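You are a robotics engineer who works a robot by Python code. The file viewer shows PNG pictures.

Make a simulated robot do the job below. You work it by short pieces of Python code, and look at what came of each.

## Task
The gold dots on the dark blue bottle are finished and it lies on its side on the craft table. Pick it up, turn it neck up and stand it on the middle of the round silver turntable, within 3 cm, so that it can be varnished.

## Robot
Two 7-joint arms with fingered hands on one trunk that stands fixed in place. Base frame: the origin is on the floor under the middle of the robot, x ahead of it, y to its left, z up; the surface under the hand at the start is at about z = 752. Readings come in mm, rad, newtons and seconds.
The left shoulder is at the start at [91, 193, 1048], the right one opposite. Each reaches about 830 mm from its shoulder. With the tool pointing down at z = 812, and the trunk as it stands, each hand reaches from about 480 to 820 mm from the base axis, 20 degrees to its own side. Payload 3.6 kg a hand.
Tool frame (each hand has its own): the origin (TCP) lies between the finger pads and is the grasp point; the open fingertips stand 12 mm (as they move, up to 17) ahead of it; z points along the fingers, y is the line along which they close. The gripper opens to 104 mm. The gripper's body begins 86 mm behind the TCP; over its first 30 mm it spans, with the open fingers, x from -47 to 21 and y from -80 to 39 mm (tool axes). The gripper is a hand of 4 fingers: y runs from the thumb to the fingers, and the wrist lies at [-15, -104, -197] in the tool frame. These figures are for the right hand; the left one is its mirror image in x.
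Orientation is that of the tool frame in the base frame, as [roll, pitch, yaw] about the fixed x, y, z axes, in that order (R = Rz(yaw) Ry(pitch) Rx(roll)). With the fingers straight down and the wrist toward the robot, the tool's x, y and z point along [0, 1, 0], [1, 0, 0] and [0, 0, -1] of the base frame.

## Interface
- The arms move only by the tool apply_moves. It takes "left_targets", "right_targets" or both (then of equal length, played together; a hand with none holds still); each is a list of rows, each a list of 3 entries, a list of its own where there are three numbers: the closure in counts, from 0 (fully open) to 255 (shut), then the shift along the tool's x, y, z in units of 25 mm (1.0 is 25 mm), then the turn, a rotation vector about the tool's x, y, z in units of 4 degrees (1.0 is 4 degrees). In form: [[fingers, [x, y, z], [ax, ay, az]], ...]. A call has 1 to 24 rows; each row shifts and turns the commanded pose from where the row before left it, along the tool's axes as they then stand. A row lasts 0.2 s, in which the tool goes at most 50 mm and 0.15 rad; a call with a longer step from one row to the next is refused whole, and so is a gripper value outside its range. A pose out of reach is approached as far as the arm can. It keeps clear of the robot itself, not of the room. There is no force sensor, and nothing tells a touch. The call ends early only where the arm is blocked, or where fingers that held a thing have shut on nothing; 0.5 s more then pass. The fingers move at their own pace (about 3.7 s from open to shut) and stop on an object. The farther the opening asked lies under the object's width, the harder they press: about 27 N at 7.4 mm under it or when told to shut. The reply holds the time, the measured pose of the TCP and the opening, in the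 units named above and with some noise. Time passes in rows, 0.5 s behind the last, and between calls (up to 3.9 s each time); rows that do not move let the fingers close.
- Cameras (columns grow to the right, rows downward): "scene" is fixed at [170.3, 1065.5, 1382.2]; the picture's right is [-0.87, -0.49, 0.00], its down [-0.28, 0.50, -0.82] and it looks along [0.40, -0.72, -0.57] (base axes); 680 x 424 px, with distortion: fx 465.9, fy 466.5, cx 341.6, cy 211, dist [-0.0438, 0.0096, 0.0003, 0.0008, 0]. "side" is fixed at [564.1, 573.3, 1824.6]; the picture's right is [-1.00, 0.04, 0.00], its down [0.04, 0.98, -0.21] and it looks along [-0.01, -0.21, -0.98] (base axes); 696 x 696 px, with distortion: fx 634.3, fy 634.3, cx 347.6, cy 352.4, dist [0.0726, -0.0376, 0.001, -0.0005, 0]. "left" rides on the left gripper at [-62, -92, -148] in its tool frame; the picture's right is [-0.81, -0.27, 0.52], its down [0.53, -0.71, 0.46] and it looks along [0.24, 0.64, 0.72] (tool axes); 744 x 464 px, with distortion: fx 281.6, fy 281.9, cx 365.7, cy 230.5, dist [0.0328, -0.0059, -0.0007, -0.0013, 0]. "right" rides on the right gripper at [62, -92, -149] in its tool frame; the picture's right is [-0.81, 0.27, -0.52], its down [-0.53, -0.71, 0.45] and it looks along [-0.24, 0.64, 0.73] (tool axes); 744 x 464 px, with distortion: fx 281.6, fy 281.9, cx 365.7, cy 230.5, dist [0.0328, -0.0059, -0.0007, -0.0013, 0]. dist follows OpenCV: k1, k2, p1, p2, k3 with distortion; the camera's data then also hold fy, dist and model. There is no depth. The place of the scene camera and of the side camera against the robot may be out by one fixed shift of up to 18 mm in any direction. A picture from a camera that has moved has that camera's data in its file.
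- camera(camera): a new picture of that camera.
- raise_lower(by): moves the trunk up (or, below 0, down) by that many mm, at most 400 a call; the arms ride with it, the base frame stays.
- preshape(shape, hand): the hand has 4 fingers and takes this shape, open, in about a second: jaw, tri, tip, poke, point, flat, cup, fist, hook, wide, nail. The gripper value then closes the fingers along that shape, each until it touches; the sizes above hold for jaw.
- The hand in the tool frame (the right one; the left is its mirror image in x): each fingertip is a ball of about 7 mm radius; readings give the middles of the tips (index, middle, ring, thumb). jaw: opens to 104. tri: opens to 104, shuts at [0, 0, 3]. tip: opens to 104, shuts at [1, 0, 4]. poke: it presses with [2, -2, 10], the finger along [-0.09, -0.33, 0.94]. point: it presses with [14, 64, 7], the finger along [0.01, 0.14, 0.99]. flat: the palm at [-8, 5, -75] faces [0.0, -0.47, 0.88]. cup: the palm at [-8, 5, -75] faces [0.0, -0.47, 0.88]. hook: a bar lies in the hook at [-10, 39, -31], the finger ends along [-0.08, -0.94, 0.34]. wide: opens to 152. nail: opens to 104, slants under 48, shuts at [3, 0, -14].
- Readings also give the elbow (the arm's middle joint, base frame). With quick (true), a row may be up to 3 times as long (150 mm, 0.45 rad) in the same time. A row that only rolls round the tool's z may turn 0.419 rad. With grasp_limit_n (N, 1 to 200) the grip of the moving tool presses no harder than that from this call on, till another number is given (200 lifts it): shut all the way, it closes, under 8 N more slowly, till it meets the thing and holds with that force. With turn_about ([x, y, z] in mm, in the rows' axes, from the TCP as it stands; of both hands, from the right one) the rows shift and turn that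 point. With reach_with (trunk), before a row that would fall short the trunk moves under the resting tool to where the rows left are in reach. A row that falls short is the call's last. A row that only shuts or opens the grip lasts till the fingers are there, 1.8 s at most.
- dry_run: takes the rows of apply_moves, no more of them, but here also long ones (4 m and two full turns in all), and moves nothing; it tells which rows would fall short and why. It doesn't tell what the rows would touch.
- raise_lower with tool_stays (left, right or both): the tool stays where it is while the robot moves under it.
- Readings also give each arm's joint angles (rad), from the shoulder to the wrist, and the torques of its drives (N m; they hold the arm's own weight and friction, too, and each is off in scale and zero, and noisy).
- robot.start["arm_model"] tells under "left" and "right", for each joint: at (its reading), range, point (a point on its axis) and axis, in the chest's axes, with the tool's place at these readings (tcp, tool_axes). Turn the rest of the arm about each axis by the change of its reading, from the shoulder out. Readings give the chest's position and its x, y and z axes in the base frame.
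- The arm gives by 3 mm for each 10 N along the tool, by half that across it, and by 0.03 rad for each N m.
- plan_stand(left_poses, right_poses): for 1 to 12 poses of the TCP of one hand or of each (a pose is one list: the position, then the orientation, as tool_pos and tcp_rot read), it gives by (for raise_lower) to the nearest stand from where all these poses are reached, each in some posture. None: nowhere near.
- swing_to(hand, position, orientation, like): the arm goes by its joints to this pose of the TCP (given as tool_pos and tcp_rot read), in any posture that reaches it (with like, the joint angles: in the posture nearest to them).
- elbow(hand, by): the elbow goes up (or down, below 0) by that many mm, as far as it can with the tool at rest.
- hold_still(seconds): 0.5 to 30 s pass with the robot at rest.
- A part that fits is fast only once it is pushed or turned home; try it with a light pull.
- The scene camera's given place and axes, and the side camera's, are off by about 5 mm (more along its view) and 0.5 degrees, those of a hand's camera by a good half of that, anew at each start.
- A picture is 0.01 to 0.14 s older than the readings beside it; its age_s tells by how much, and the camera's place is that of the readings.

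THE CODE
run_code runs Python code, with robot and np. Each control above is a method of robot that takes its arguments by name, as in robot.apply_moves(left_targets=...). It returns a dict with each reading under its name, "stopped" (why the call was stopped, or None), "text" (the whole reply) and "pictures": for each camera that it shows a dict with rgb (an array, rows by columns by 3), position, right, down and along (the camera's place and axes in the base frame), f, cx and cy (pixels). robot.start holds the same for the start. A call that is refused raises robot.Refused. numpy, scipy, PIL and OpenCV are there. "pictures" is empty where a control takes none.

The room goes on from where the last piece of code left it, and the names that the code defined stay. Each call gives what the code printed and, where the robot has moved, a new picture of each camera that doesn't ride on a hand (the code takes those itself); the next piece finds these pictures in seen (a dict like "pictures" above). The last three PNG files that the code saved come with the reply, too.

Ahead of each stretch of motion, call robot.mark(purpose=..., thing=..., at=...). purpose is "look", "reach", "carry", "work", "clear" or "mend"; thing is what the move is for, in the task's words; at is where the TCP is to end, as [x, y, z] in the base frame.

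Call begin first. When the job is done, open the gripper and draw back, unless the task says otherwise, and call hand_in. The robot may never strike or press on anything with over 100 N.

Request:
begin()

```text
The code runs in /workdir/runs/start0.
time: 0.0
left_tool_pos: [376.1, 427.6, 1028.2]
left_tcp_rot: [-3.14, 0.0, 1.57]
left_finger_gap: 103.9
left_shape: jaw
left_fingertips: [[-5.5, 57.9, 3.2], [10.9, 58.9, 4.8], [28.5, 59.7, -0.2], [0.3, -59.6, 2.0]]
left_joint angles: [0.496, 1.344, 1.009, 2.073, 1.534, -1.847, 0.321]
left_joint torques: [6.14, 10.63, 6.25, -1.05, -0.25, 0.29, 0.09]
left_elbow: [101.6, 499.7, 998.7]
right_tool_pos: [572.6, 34.2, 1056.4]
right_tcp_rot: [3.14, -0.001, 1.572]
right_finger_gap: 103.5
right_shape: jaw
right_fingertips: [[5.7, 58.6, 3.0], [-11.3, 59.1, 4.1], [-28.2, 59.2, 0.6], [0.1, -59.4, 2.1]]
right_joint angles: [2.468, 0.222, -1.265, 1.496, -1.951, 1.749, -1.958]
right_joint torques: [14.93, 0.17, 6.72, -0.62, -0.6, -0.33, -0.07]
right_elbow: [387.2, -235.5, 1139.2]
trunk travel left (down, up): [-276.0, 260.0]
chest position: [74.2, 0.0, 1058.8]
chest axes: [[0.8147, 0.0003, -0.5798], [-0.0004, 1.0, 0.0], [0.5798, 0.0002, 0.8147]]
at 0 s; pictures: scene, side
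```

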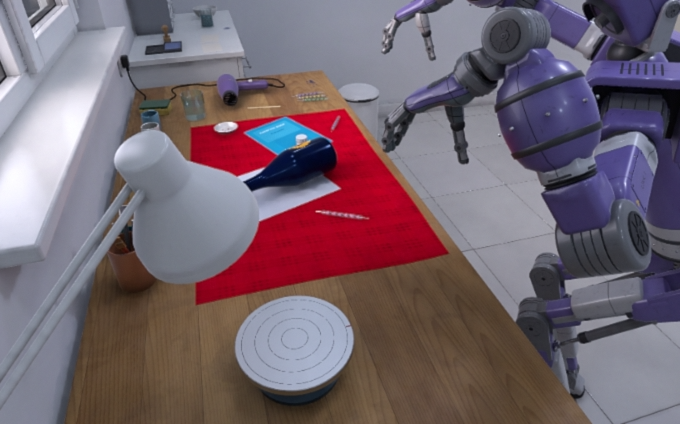

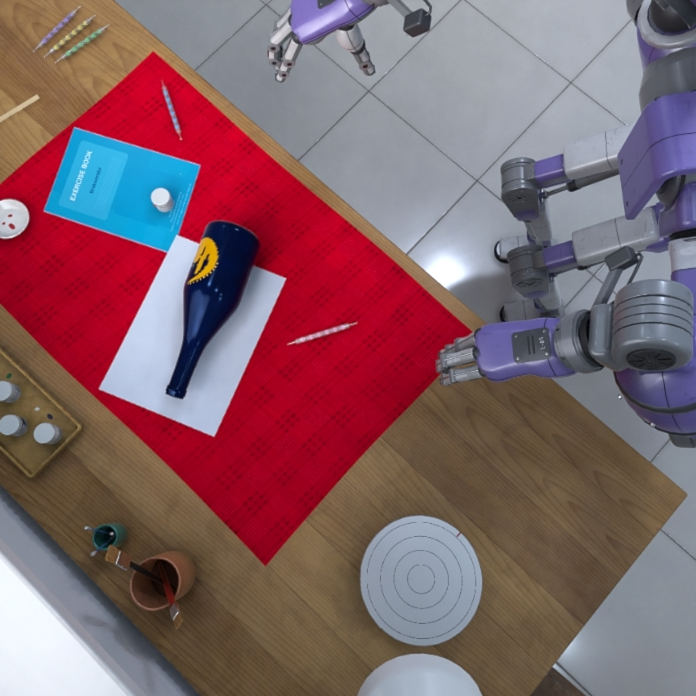

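```python
import json
from PIL import Image
s=robot.start
print(s.keys())
print(json.dumps(s['arm_model'],default=lambda o:np.array(o).tolist()))
for k,p in s['pictures'].items():
    print(k,{a:b for a,b in p.items() if a!='rgb'})
P={}
for c in ['scene','side','left','right']:
    r=robot.camera(camera=c)
    P[c]=r['pictures'][c]
    print(c,{a:b for a,b in P[c].items() if a!='rgb'})
Image.fromarray(P['left']['rgb']).resize((1488,928),Image.LANCZOS).save('l.png')
Image.fromarray(P['right']['rgb']).resize((1488,928),Image.LANCZOS).save('r.png')
Image.fromarray(P['side']['rgb']).resize((1392,1392),Image.LANCZOS).save('s.png')
```

```text
dict_keys(['stopped', 'text', 'time', 'left_tool_pos', 'left_tcp_rot', 'left_finger_gap', 'left_shape', 'left_fingertips', 'left_joint angles', 'left_joint torques', 'left_elbow', 'right_tool_pos', 'right_tcp_rot', 'right_finger_gap', 'right_shape', 'right_fingertips', 'right_joint angles', 'right_joint torques', 'right_elbow', 'trunk travel left (down, up)', 'chest position', 'chest axes', 'pictures', 'arm_model'])
{"left": {"at": [0.4955, 1.34443, 1.00828, 2.07328, 1.53449, -1.84621, 0.32044], "range": [[-1.15192, 2.96706], [-0.40143, 2.56563], [-2.56563, 2.56563], [0.03491, 2.51327], [-2.86234, 2.86234], [-2.00713, 2.00713], [-3.00197, 3.00197]], "point": [[20.0, 124.6, 0.0], [20.0, 192.6, 0.0], [30.0, 283.8, -18.5], [55.5, 502.2, -33.1], [60.9, 501.8, 63.4], [64.1, 442.5, 250.1], [116.5, 442.5, 233.5]], "axis": [[0.0, -1.0, 0.0], [0.8798, 0.0, 0.4754], [-0.1067, -0.9745, 0.1975], [0.9913, -0.1197, -0.055], [-0.0163, 0.3029, -0.9529], [-0.0948, -0.9492, -0.3001], [-0.9534, -0.0002, 0.3017]], "slides": [false, false, false, false, false, false, false], "tcp": [263.5, 427.6, 149.9], "tool_axes": [[-0.0003, 1.0, -0.0002], [0.8147, 0.0004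, 0.5798], [0.5798, 0.0, -0.8147]]}, "right": {"at": [2.46737, 0.22201, -1.26606, 1.49505, -1.9518, 1.74847, -1.95896], "range": [[-1.15192, 2.96706], [-0.40143, 2.56563], [-2.56563, 2.56563], [0.03491, 2.51327], [-2.86234, 2.86234], [-2.00713, 2.00713], [-3.00197, 3.00197]], "point": [[20.0, -124.6, 0.0], [20.0, -192.6, 0.0], [77.0, -213.2, 71.3], [207.0, -234.2, 248.0], [219.7, -158.6, 307.0], [208.6, 19.8, 386.9], [261.0, 19.8, 370.3]], "axis": [[0.0, -1.0, 0.0], [0.7812, 0.0, -0.6243], [0.609, -0.2201, 0.762], [-0.7864, -0.2926, 0.544], [-0.0569, 0.9112, 0.408], [-0.2785, 0.3779, -0.883], [0.9537, 0.0002, -0.3008]], "slides": [false, false, false, false, false, false, false], "tcp": [408.1, 34.8, 286.9], "tool_axes": [[-0.0004, 1.0, -0.0005], [0.8141, 0.0006, 0.5807], [0.5807, -0.0002, -0.8141]]}}
scene {'position': array([ 170.3, 1065.5, 1382.2]), 'right': array([-0.8727, -0.4882,  0.    ]), 'down': array([-0.2788,  0.4984, -0.8209]), 'along': array([ 0.4008, -0.7164, -0.5711]), 'f': 465.9, 'cx': 341.6, 'cy': 211.0, 'fy': 466.5, 'dist': array([-0.0438,  0.0096,  0.0003,  0.0008,  0.    ]), 'model': 'radial', 'age_s': 0.029}
right {'position': array([ 482.3,   97.2, 1204.8]), 'right': array([ 0.2759, -0.8095,  0.5182]), 'down': array([-0.7115, -0.5345, -0.4561]), 'along': array([ 0.6462, -0.2429, -0.7234]), 'f': 281.6, 'cx': 365.7, 'cy': 230.5, 'fy': 281.9, 'dist': array([ 0.0328, -0.0059, -0.0007, -0.0013,  0.    ]), 'model': 'radial', 'age_s': 0.045}
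left {'position': array([ 284.7,  365.3, 1177.9]), 'right': array([-0.2726, -0.8108, -0.518 ]), 'down': array([-0.7144,  0.5312, -0.4556]), 'along': array([ 0.6445,  0.2458, -0.724 ]), 'f': 281.6, 'cx': 365.7, 'cy': 230.5, 'fy': 281.9, 'dist': array([ 0.0328, -0.0059, -0.0007, -0.0013,  0.    ]), 'model': 'radial', 'age_s': 0.028}
side {'position': array([ 564.1,  573.3, 1824.6]), 'right': array([-0.9992,  0.0391,  0.    ]), 'down': array([ 0.0382,  0.9765, -0.2121]), 'along': array([-0.0083, -0.212 , -0.9772]), 'f': 634.3, 'cx': 347.6, 'cy': 352.4, 'fy': 634.3, 'dist': array([ 0.0726, -0.0376,  0.001 , -0.0005,  0.    ]), 'model': 'radial', 'age_s': 0.043}
scene {'position': array([ 170.3, 1065.5, 1382.2]), 'right': array([-0.8727, -0.4882,  0.    ]), 'down': array([-0.2788,  0.4984, -0.8209]), 'along': array([ 0.4008, -0.7164, -0.5711]), 'f': 465.9, 'cx': 341.6, 'cy': 211.0, 'fy': 466.5, 'dist': array([-0.0438,  0.0096,  0.0003,  0.0008,  0.    ]), 'model': 'radial', 'age_s': 0.029}
side {'position': array([ 564.1,  573.3, 1824.6]), 'right': array([-0.9992,  0.0391,  0.    ]), 'down': array([ 0.0382,  0.9765, -0.2121]), 'along': array([-0.0083, -0.212 , -0.9772]), 'f': 634.3, 'cx': 347.6, 'cy': 352.4, 'fy': 634.3, 'dist': array([ 0.0726, -0.0376,  0.001 , -0.0005,  0.    ]), 'model': 'radial', 'age_s': 0.043}
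left {'position': array([ 284.7,  365.3, 1177.9]), 'right': array([-0.2726, -0.8108, -0.518 ]), 'down': array([-0.7144,  0.5312, -0.4556]), 'along': array([ 0.6445,  0.2458, -0.724 ]), 'f': 281.6, 'cx': 365.7, 'cy': 230.5, 'fy': 281.9, 'dist': array([ 0.0328, -0.0059, -0.0007, -0.0013,  0.    ]), 'model': 'radial', 'age_s': 0.028}
right {'position': array([ 482.3,   97.2, 1204.8]), 'right': array([ 0.2759, -0.8095,  0.5182]), 'down': array([-0.7115, -0.5345, -0.4561]), 'along': array([ 0.6462, -0.2429, -0.7234]), 'f': 281.6, 'cx': 365.7, 'cy': 230.5, 'fy': 281.9, 'dist': array([ 0.0328, -0.0059, -0.0007, -0.0013,  0.    ]), 'model': 'radial', 'age_s': 0.045}
at 0 s; pictures: l.png, r.png, s.png
```

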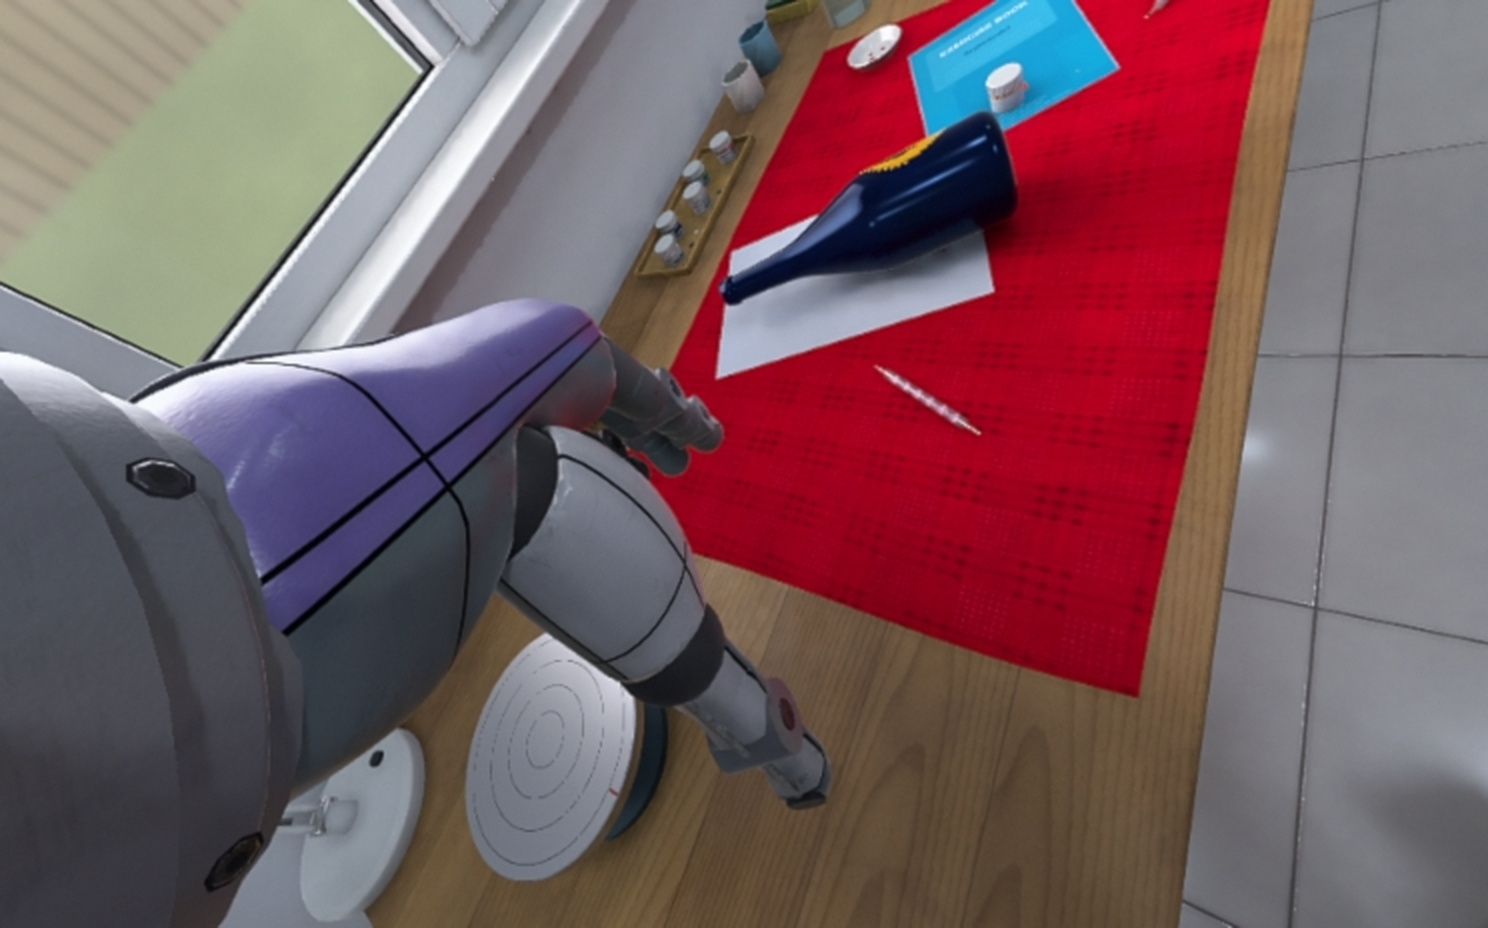

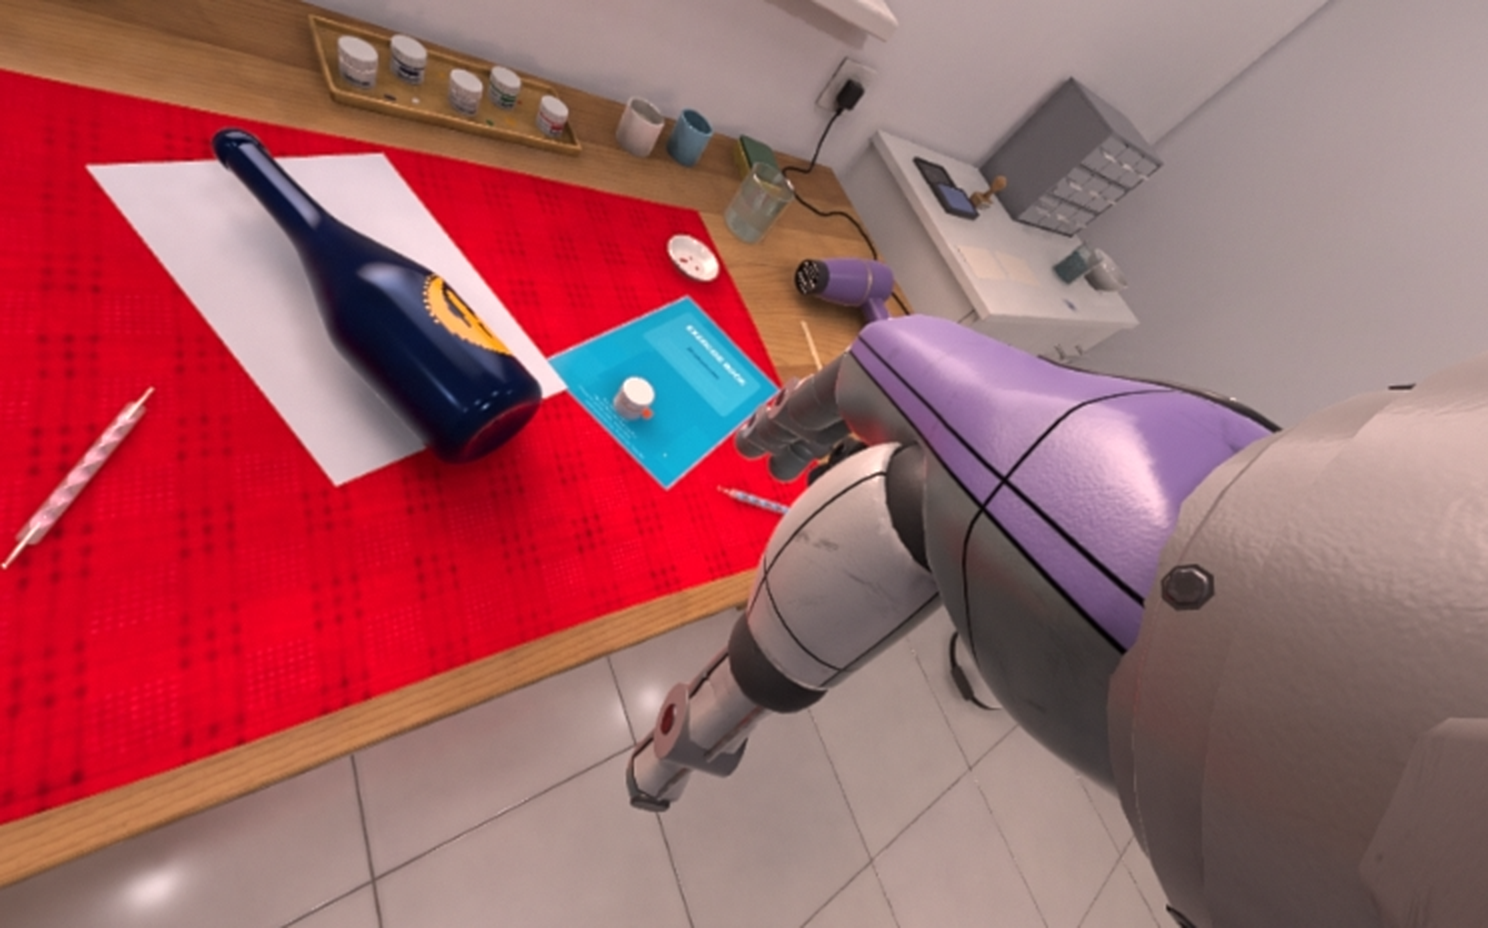

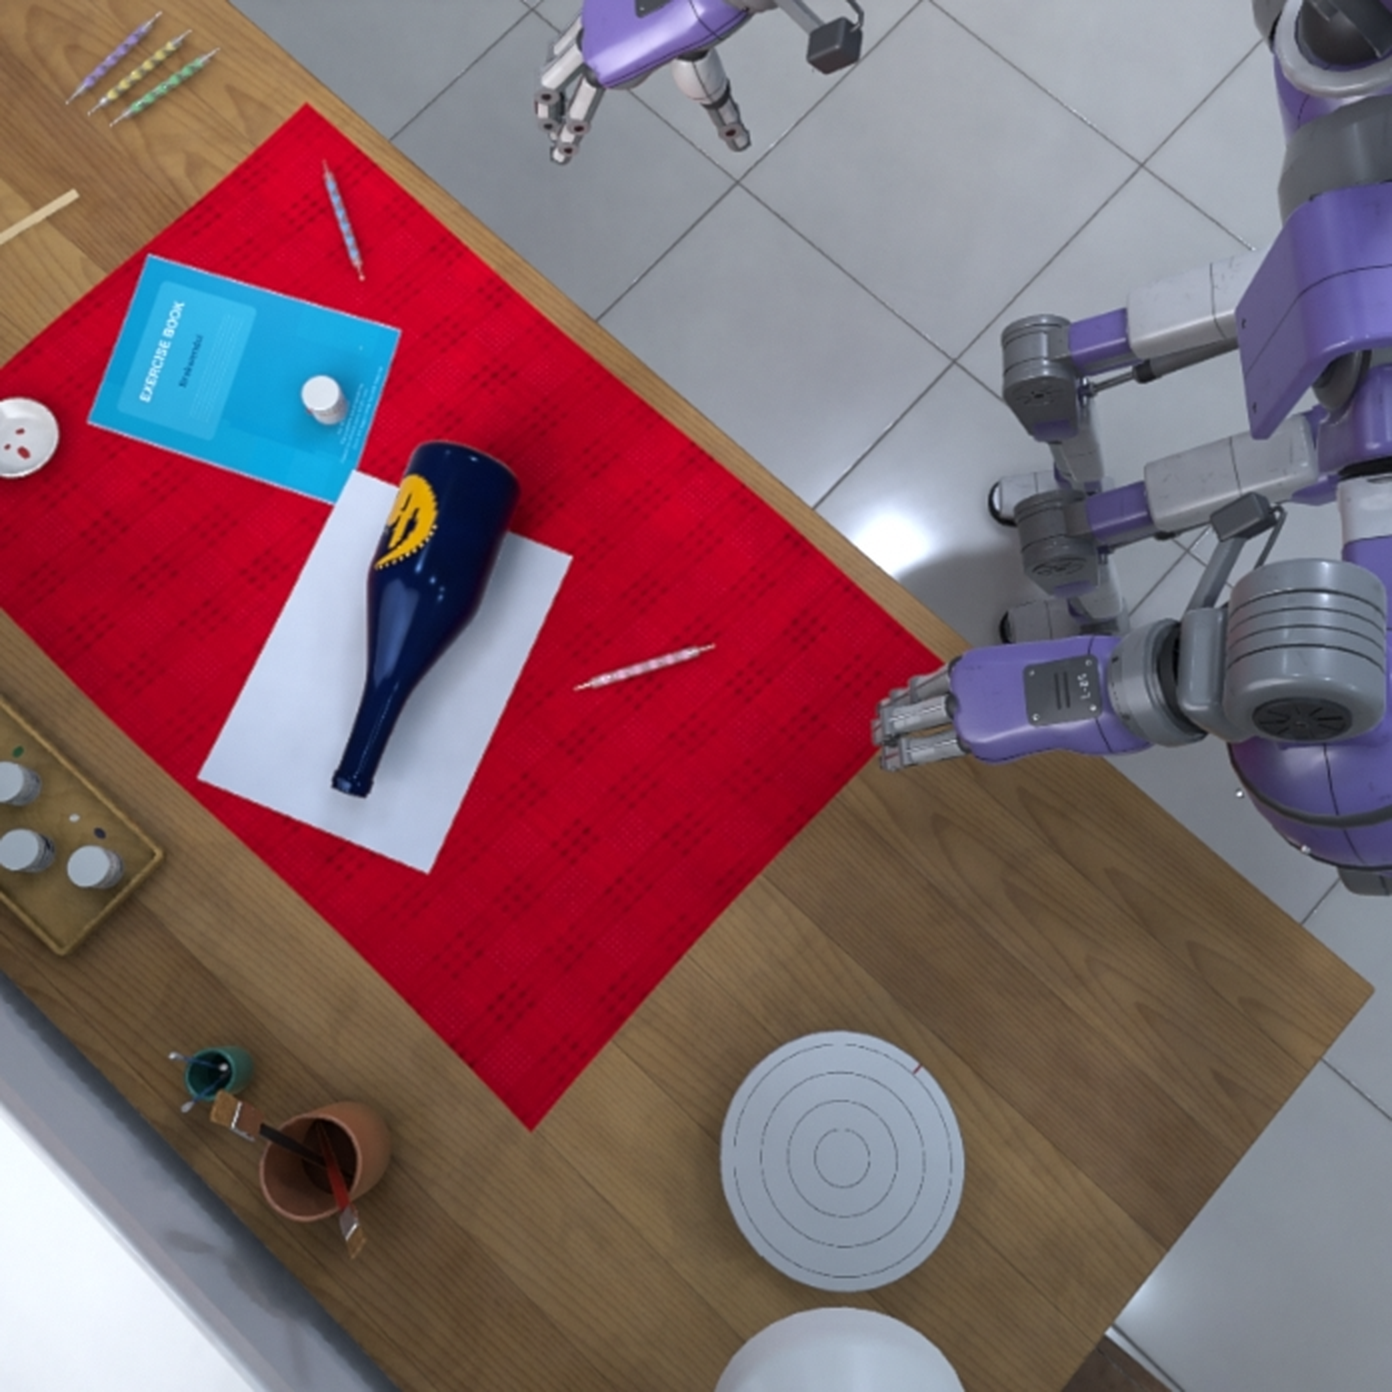

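```python
import cv2
from scipy.spatial.transform import Rotation as Rot
from scipy.optimize import least_squares
np.set_printoptions(precision=3,suppress=True,linewidth=160)
def KD(p): return np.array([[p['f'],0,p['cx']],[0,p['fy'],p['cy']],[0,0,1.]]),np.array(p['dist'],float)
def RM(p): return np.array([p['right'],p['down'],p['along']])
def ray(p,uv):
    K,D=KD(p)
    n=cv2.undistortPoints(np.array([[uv]],float),K,D)[0,0]
    d=RM(p).T@np.array([n[0],n[1],1]); return np.array(p['position'],float),d/np.linalg.norm(d)
def proj(p,X):
    X=np.atleast_2d(X).astype(float);K,D=KD(p)
    Y=(X-p['position'])@RM(p).T
    return cv2.projectPoints(Y,np.zeros(3),np.zeros(3),K,D)[0][:,0]
def onz(p,uv,z):
    o,d=ray(p,uv); return o+d*(z-o[2])/d[2]
def tri(obs):
    A=np.zeros((3,3));b=np.zeros(3);rs=[ray(p,uv) for p,uv in obs]
    for o,d in rs:
        M=np.eye(3)-np.outer(d,d);A+=M;b+=M@o
    X=np.linalg.solve(A,b)
    return X,[round(float(np.linalg.norm(np.cross(X-o,d))),1) for o,d in rs]
def crop(p,x0,y0,x1,y1,k,name,pts=None,gain=1):
    im=Image.fromarray(p['rgb']).crop((x0,y0,x1,y1)).resize(((x1-x0)*k,(y1-y0)*k),Image.BICUBIC)
    a=np.array(im)
    if gain!=1: a=(255*(a/255.)**(1/gain)).astype(np.uint8)
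    if pts is not None:
        for u,v in pts:
            cv2.circle(a,(int(round((u-x0+.5)*k-.5)),int(round((v-y0+.5)*k-.5))),1,(0,255,0),-1)
    Image.fromarray(a).save(name)
h=lambda u,v:((u+.5)/2-.5,(v+.5)/2-.5)
F={
 'paperA':dict(side=h(573,557),left=h(994,291),right=h(335,485),scene=(340,189)),
 'paperB':dict(side=h(429,873),left=h(716,379),right=h(87,165)),
 'paperC':dict(side=h(197,778),left=h(731,252),right=h(384,153)),
 'bookA':dict(side=h(401,330),left=h(1119,67),right=h(667,489)),
 'bookC':dict(side=h(88,423),left=h(908,58),right=h(688,296),scene=(243,132.5)),
 'clothA':dict(side=h(531,1132),scene=(196,304.5)),
 'clothB':dict(left=h(1139,696),scene=(448.5,254)),
 'pen1':dict(side=h(715,646),left=h(981,434),right=h(5,567),scene=(369,218.5)),
 'pen2':dict(side=h(574,690),left=h(876,366),right=h(152,389),scene=(316,211)),
 'tt':dict(side=h(842,1158),left=h(546,746),scene=(294.5,338.5)),
}
for k,f in F.items():
    print(k,*tri([(P[c],uv) for c,uv in f.items()]))
    print('    ',{c:onz(P[c],uv,753)[:2] for c,uv in f.items()})
    if 'left' in f and 'right' in f: print('   LR',*tri([(P[c],f[c]) for c in ['left','right']]))
crop(P['scene'],0,0,680,424,2,'a.png')
crop(P['scene'],200,100,400,240,6,'b.png')
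crop(P['scene'],180,270,400,420,6,'c.png')
```

```text
paperA [653.278 214.101 766.254] [7.8, 7.6, 1.7, 2.1]
     {'side': array([658.302, 202.261]), 'left': array([661.267, 217.391]), 'right': array([656.902, 218.586]), 'scene': array([663.076, 193.015])}
   LR [656.362 218.307 757.079] [1.2, 1.2]
paperB [778.553 482.73  759.79 ] [7.4, 7.0, 2.0]
     {'side': array([783.476, 475.463]), 'left': array([784.815, 491.551]), 'right': array([780.654, 487.23 ])}
   LR [783.496 490.538 751.752] [2.0, 2.0]
paperC [971.166 396.632 759.684] [9.2, 6.9, 3.9]
     {'side': array([978.332, 386.981]), 'left': array([980.805, 404.028]), 'right': array([973.002, 400.737])}
   LR [975.634 402.737 753.54 ] [2.5, 2.5]
bookA [806.404  -4.486 760.853] [10.7, 5.8, 5.6]
     {'side': array([810.597, -20.998]), 'left': array([814.298,  -4.043]), 'right': array([807.561,  -1.408])}
   LR [804.95    0.697 758.91 ] [1.6, 1.6]
bookC [1073.827   77.118  763.827] [10.6, 9.0, 6.2, 5.0]
     {'side': array([1086.7  ,   61.678]), 'left': array([1086.339,   80.615]), 'right': array([1079.393,   80.128]), 'scene': array([1091.751,   51.578])}
   LR [1081.341   81.057  753.709] [2.0, 2.0]
clothA [695.205 679.53  762.584] [4.9, 4.9]
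     {'side': array([699.984, 683.983]), 'scene': array([699.134, 670.629])}
clothB [334.491 329.361 773.693] [0.1, 0.1]
     {'left': array([337.188, 327.539]), 'scene': array([339.928, 304.329])}
pen1 [533.473 297.441 769.891] [5.3, 8.1, 1.8, 3.8]
     {'side': array([536.086, 288.529]), 'left': array([540.112, 302.758]), 'right': array([537.064, 304.201]), 'scene': array([541.805, 271.756])}
   LR [537.139 302.956 756.849] [0.7, 0.7]
pen2 [652.73  330.906 769.561] [6.7, 8.0, 1.9, 4.2]
     {'side': array([659.776, 323.14 ]), 'left': array([663.931, 337.536]), 'right': array([657.451, 338.221]), 'scene': array([664.721, 305.779])}
   LR [656.982 336.923 758.39 ] [1.9, 1.9]
tt [455.182 703.212 834.332] [6.3, 5.7, 2.4]
     {'side': array([453.103, 713.232]), 'left': array([489.187, 786.263]), 'scene': array([496.597, 646.605])}
at 0 s; pictures: a.png, b.png, c.png
```

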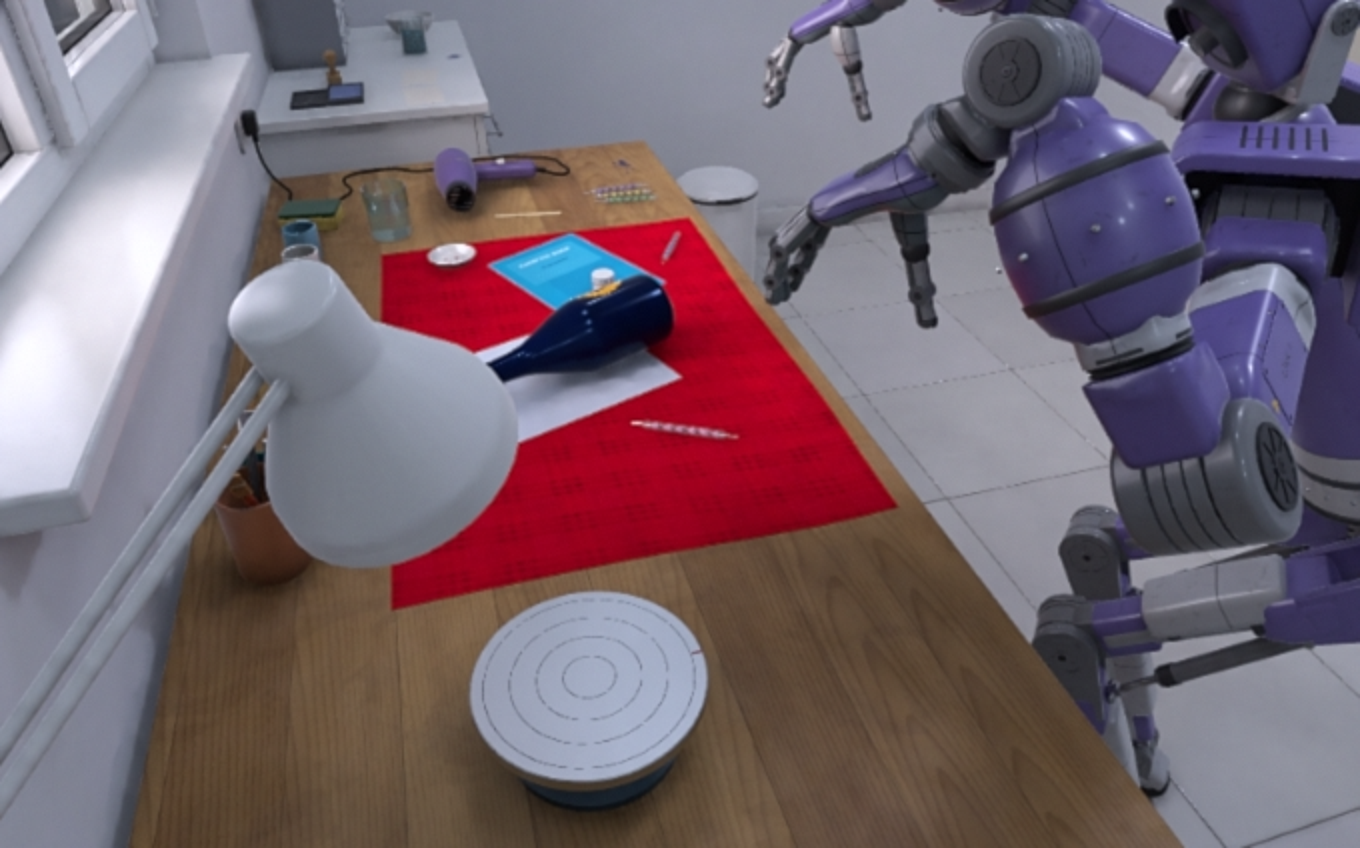

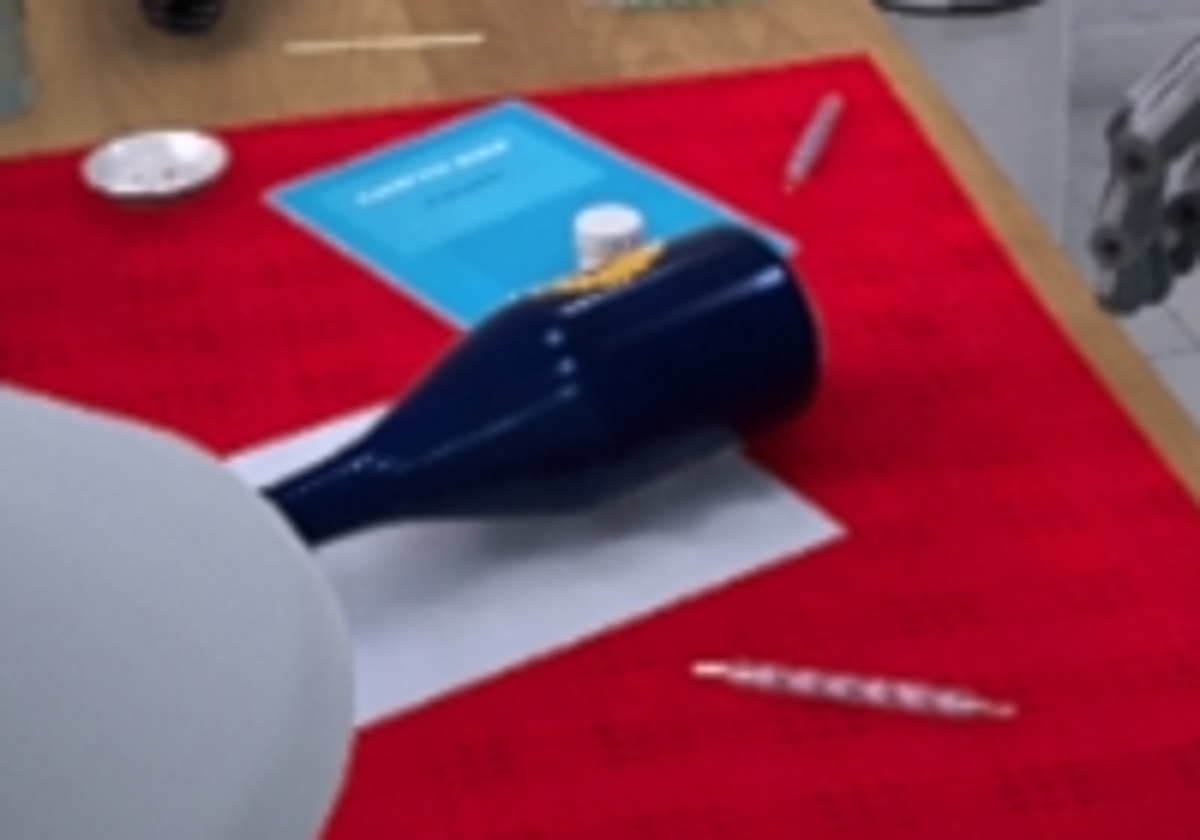

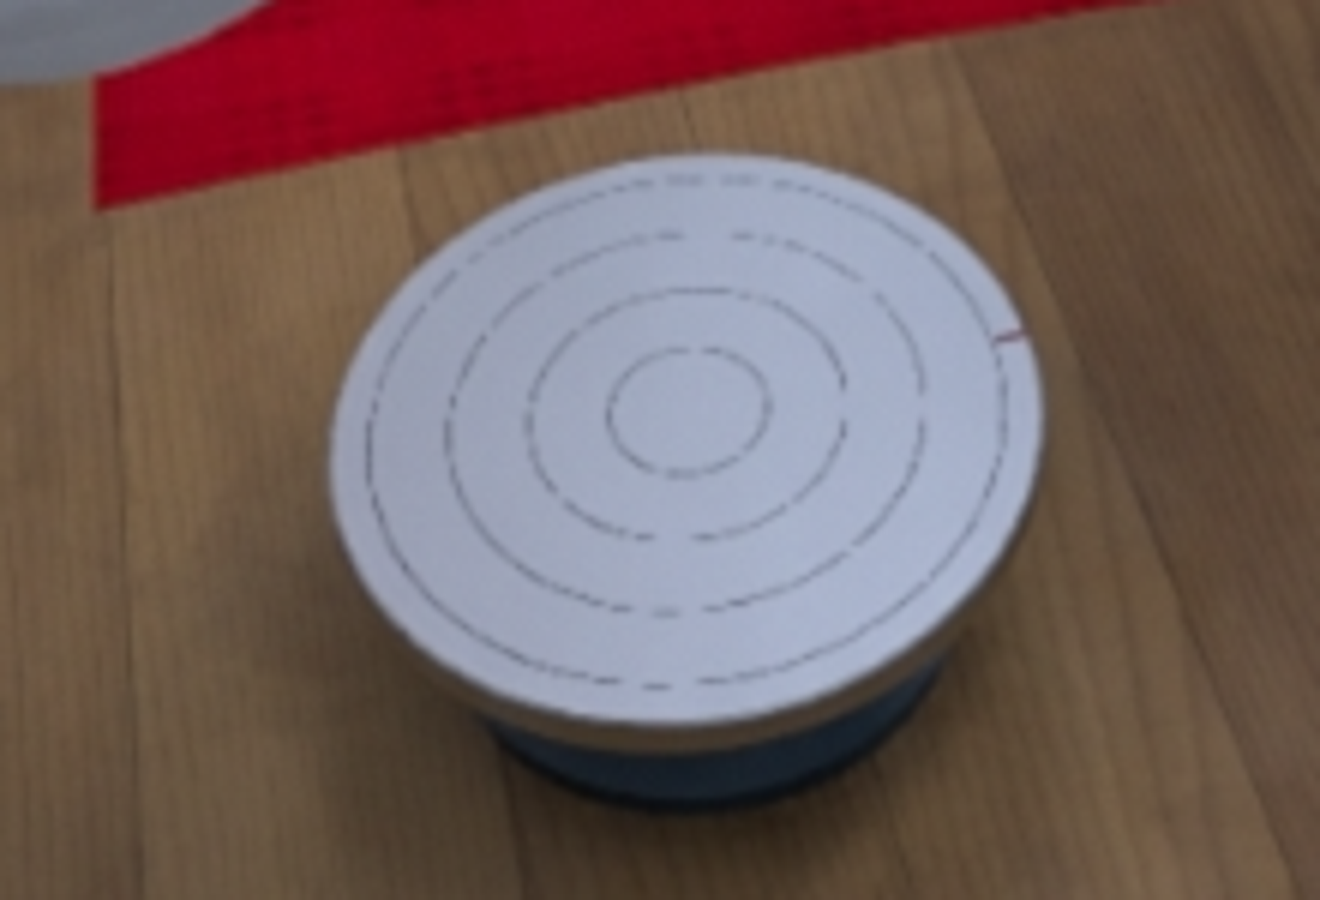

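```python
# average several still frames to cut grain
for c in P:
    acc=[];pos=[];Rs=[]
    for i in range(5):
        q=robot.camera(camera=c)['pictures'][c]; acc.append(q['rgb'].astype(float)); pos.append(q['position']); Rs.append(RM(q))
    q=dict(q); q['rgb']=np.mean(acc,0).round().astype(np.uint8); q['position']=np.mean(pos,0)
    Rm=Rot.from_matrix(np.array(Rs)).mean().as_matrix(); q['right'],q['down'],q['along']=Rm
    P[c]=q
def z6(u,v,x0,y0,k=6): return (x0+(u+.5)/k-.5,y0+(v+.5)/k-.5)
F['paperA']['scene']=z6(848,532,200,100)
F['bookC']['scene']=z6(262,198,200,100)
F['bookA']['scene']=z6(799,246,200,100)
F['bookB']=dict(side=h(148,254),right=h(781,389),scene=z6(512,97,200,100))
F['clothC']=dict(side=h(306,102),scene=z6(868,52,200,100))
F['clothA']['scene']=z6(95,212,180,270)
F['tt']['scene']=z6(689,411,180,270)
F['mark']=dict(side=h(917.5,1069),left=h(614,792),scene=z6(1011,337,180,270))
F['pen1']['scene']=z6(1014,711,200,100);F['pen2']['scene']=z6(694,668,200,100)
F['pot']=dict(side=h(321,395),left=h(1005,77),right=h(637,391),scene=z6(609,219,200,100))
del F['bookB']['right']
tiles=[]
for k,f in F.items():
    row=[]
    for c in ['side','scene','left','right']:
        t=np.zeros((120,120,3),np.uint8)
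        if c in f:
            u,v=f[c]; M=np.array([[8,0,60-8*u],[0,8,60-8*v]],float)
            t=cv2.warpAffine(P[c]['rgb'],M,(120,120),flags=cv2.INTER_CUBIC); cv2.circle(t,(60,60),2,(0,255,0),-1)
        row.append(t)
    tiles.append(np.vstack(row))
Image.fromarray(np.hstack(tiles)).save('a.png')
print(list(F))
cams=['side','scene','left','right']
def adj(p,x):
    q=dict(p); q['position']=p['position']+x[:3]
    R=RM(p)@Rot.from_rotvec(x[3:6]).as_matrix().T
    q['right'],q['down'],q['along']=R; return q
zp={'paperA':753,'paperB':753,'paperC':753,'clothA':752.5,'clothB':752.5,'clothC':752.5}
names=list(F)
def unpack(x):
    sh=x[:3];Q={}
    for i,c in enumerate(cams):
        d=x[3+6*i:9+6*i].copy()
        if i<2:d[:3]+=sh
        Q[c]=adj(P[c],d)
    return Q,x[27:].reshape(-1,3)
def res(x):
    Q,X=unpack(x);r=list(x[:3]/10)
    for i,c in enumerate(cams):
        d=x[3+6*i:9+6*i];k=1 if i<2 else .55
        r+=list(d[:3]/(4*k))+list(d[3:]/(np.radians(.4)*k))
    for n,Xi in zip(names,X):
        for c,uv in F[n].items(): r+=list((proj(Q[c],Xi)[0]-uv)/.5)
        if n in zp:r.append((Xi[2]-zp[n])/1.5)
    return np.array(r)
x0=np.r_[np.zeros(27),np.ravel([tri([(P[c],uv) for c,uv in F[n].items()])[0] for n in names])]
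sol=least_squares(res,x0,x_scale='jac')
Q,X=unpack(sol.x);print(sol.cost,sol.x[:3]);print(sol.x[3:27].reshape(4,6))
cov=np.linalg.inv(sol.jac.T@sol.jac);sd=np.sqrt(np.diag(cov))[27:].reshape(-1,3)
for n,Xi,s_ in zip(names,X,sd): print(n,Xi,s_,{c:(proj(Q[c],Xi)[0]-uv).round(1).tolist() for c,uv in F[n].items()})
XF=dict(zip(names,X))
print(np.linalg.norm(XF['paperA']-XF['paperB']),np.linalg.norm(XF['paperC']-XF['paperB']))
```

```text
['paperA', 'paperB', 'paperC', 'bookA', 'bookC', 'clothA', 'clothB', 'pen1', 'pen2', 'tt', 'bookB', 'clothC', 'mark', 'pot']
22.201194699958446 [-2.091 11.347 -5.447]
[[-0.335 -2.421 -4.307  0.002  0.001  0.005]
 [ 0.     4.236  3.436  0.005  0.001  0.002]
 [ 0.474  0.319 -3.116 -0.002  0.002 -0.002]
 [-0.373 -0.868  2.531 -0.     0.002  0.002]]
paperA [656.114 218.079 754.015] [2.293 2.017 1.043] {'side': [0.0, 0.2], 'left': [0.1, 0.3], 'right': [0.2, 0.1], 'scene': [-0.2, -0.2]}
paperB [779.576 488.299 753.198] [2.691 2.382 1.076] {'side': [-0.5, -0.1], 'left': [0.3, -0.1], 'right': [-0.3, 0.2]}
paperC [972.452 401.703 753.29 ] [3.29  2.467 1.146] {'side': [-0.2, -0.1], 'left': [0.2, 0.1], 'right': [-0.2, 0.1]}
bookA [807.953  -2.024 753.588] [3.018 2.487 1.849] {'side': [0.0, 0.2], 'left': [0.2, 0.0], 'right': [0.0, -0.1], 'scene': [-0.1, -0.1]}
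bookC [1081.881   79.971  751.141] [4.009 2.671 1.93 ] {'side': [-0.0, 0.1], 'left': [0.0, -0.1], 'right': [-0.1, 0.2], 'scene': [-0.1, -0.3]}
clothA [694.625 694.191 752.404] [2.625 2.727 1.298] {'side': [0.3, -0.3], 'scene': [-0.6, -0.0]}
clothB [336.758 327.33  751.585] [1.859 2.013 1.303] {'left': [-0.1, -0.0], 'scene': [0.3, -0.2]}
pen1 [535.445 302.821 756.822] [2.055 1.97  1.227] {'side': [-0.3, -0.1], 'left': [0.1, -0.1], 'right': [-0.1, 0.0], 'scene': [0.0, 0.1]}
pen2 [656.303 337.36  756.465] [2.307 2.074 1.171] {'side': [0.3, -0.2], 'left': [0.1, 0.4], 'right': [0.2, -0.5], 'scene': [0.2, 0.1]}
tt [456.38  713.562 821.823] [2.178 2.647 1.484] {'side': [0.8, 0.2], 'left': [-0.0, -1.1], 'scene': [0.2, 0.4]}
bookB [1036.082  -81.708  754.179] [4.277 3.765 3.407] {'side': [-0.1, 0.1], 'scene': [0.3, -0.0]}
clothC [ 897.771 -235.621  752.402] [3.576 3.669 1.406] {'side': [-0.0, 0.0], 'scene': [0.0, -0.1]}
mark [398.374 652.47  822.589] [2.049 2.493 1.46 ] {'side': [-0.7, 0.0], 'left': [0.2, 0.8], 'scene': [-0.1, -0.4]}
pot [868.719  73.284 783.374] [3.098 2.342 1.622] {'side': [0.5, -0.2], 'left': [-0.9, -0.2], 'right': [0.6, 0.1], 'scene': [0.1, 0.7]}
297.08977942583493 211.4235097017906
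at 0 s; pictures: a.png
```

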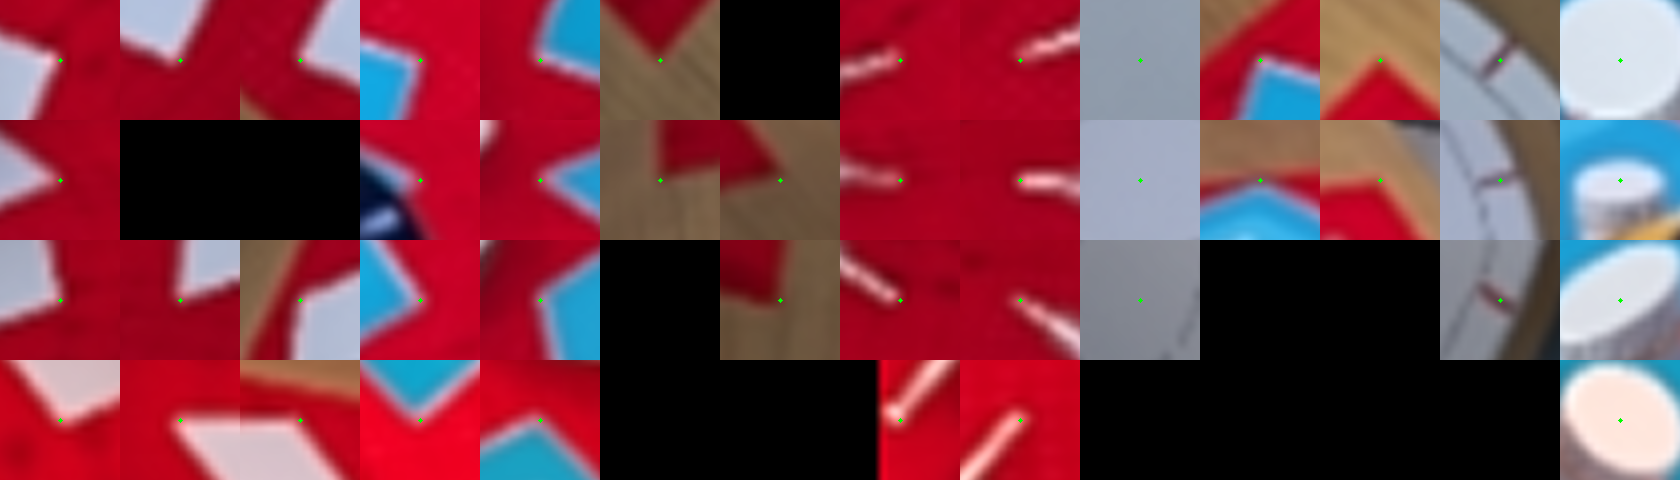

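```python
from scipy import ndimage as ni
def bmask(p,seed,thr=None):
    a=p['rgb'].astype(int);R_,G_,B_=a[...,0],a[...,1],a[...,2]
    m=((R_<75)&(B_>=R_-25)&(G_<100))|((R_>150)&(G_>100)&(B_<110)&(R_-B_>90))
    m=ni.binary_closing(m,iterations=2)
    l,n=ni.label(m);m=l==l[seed[1],seed[0]];return ni.binary_fill_holes(m)
seeds=dict(side=(225,280),left=(450,105),right=(200,175),scene=(305,162))
Ms={c:bmask(Q[c],seeds[c]) for c in cams}
ims=[]
for c in cams:
    ys,xs=np.nonzero(Ms[c]);cx_,cy_=int((xs.min()+xs.max())/2),int((ys.min()+ys.max())/2)
    cs=cv2.findContours(Ms[c].astype(np.uint8),cv2.RETR_EXTERNAL,cv2.CHAIN_APPROX_NONE)[0][0][:,0]
    crop(Q[c],cx_-100,cy_-100,cx_+100,cy_+100,4,'t.png',cs,1.3);ims.append(np.array(Image.open('t.png')))
    print(c,cx_-100,cy_-100)
Image.fromarray(np.vstack([np.hstack(ims[:2]),np.hstack(ims[2:])])).save('t.png')
print(tri([(Q['side'],h(351,790)),(Q['left'],h(726,292)),(Q['right'],h(231,143))]))
```

```text
side 111 209
scene 189 63
left 334 3
right 88 46
(array([831.029, 424.448, 803.855]), [0.2, 0.6, 0.6])
at 0 s; pictures: t.png
```

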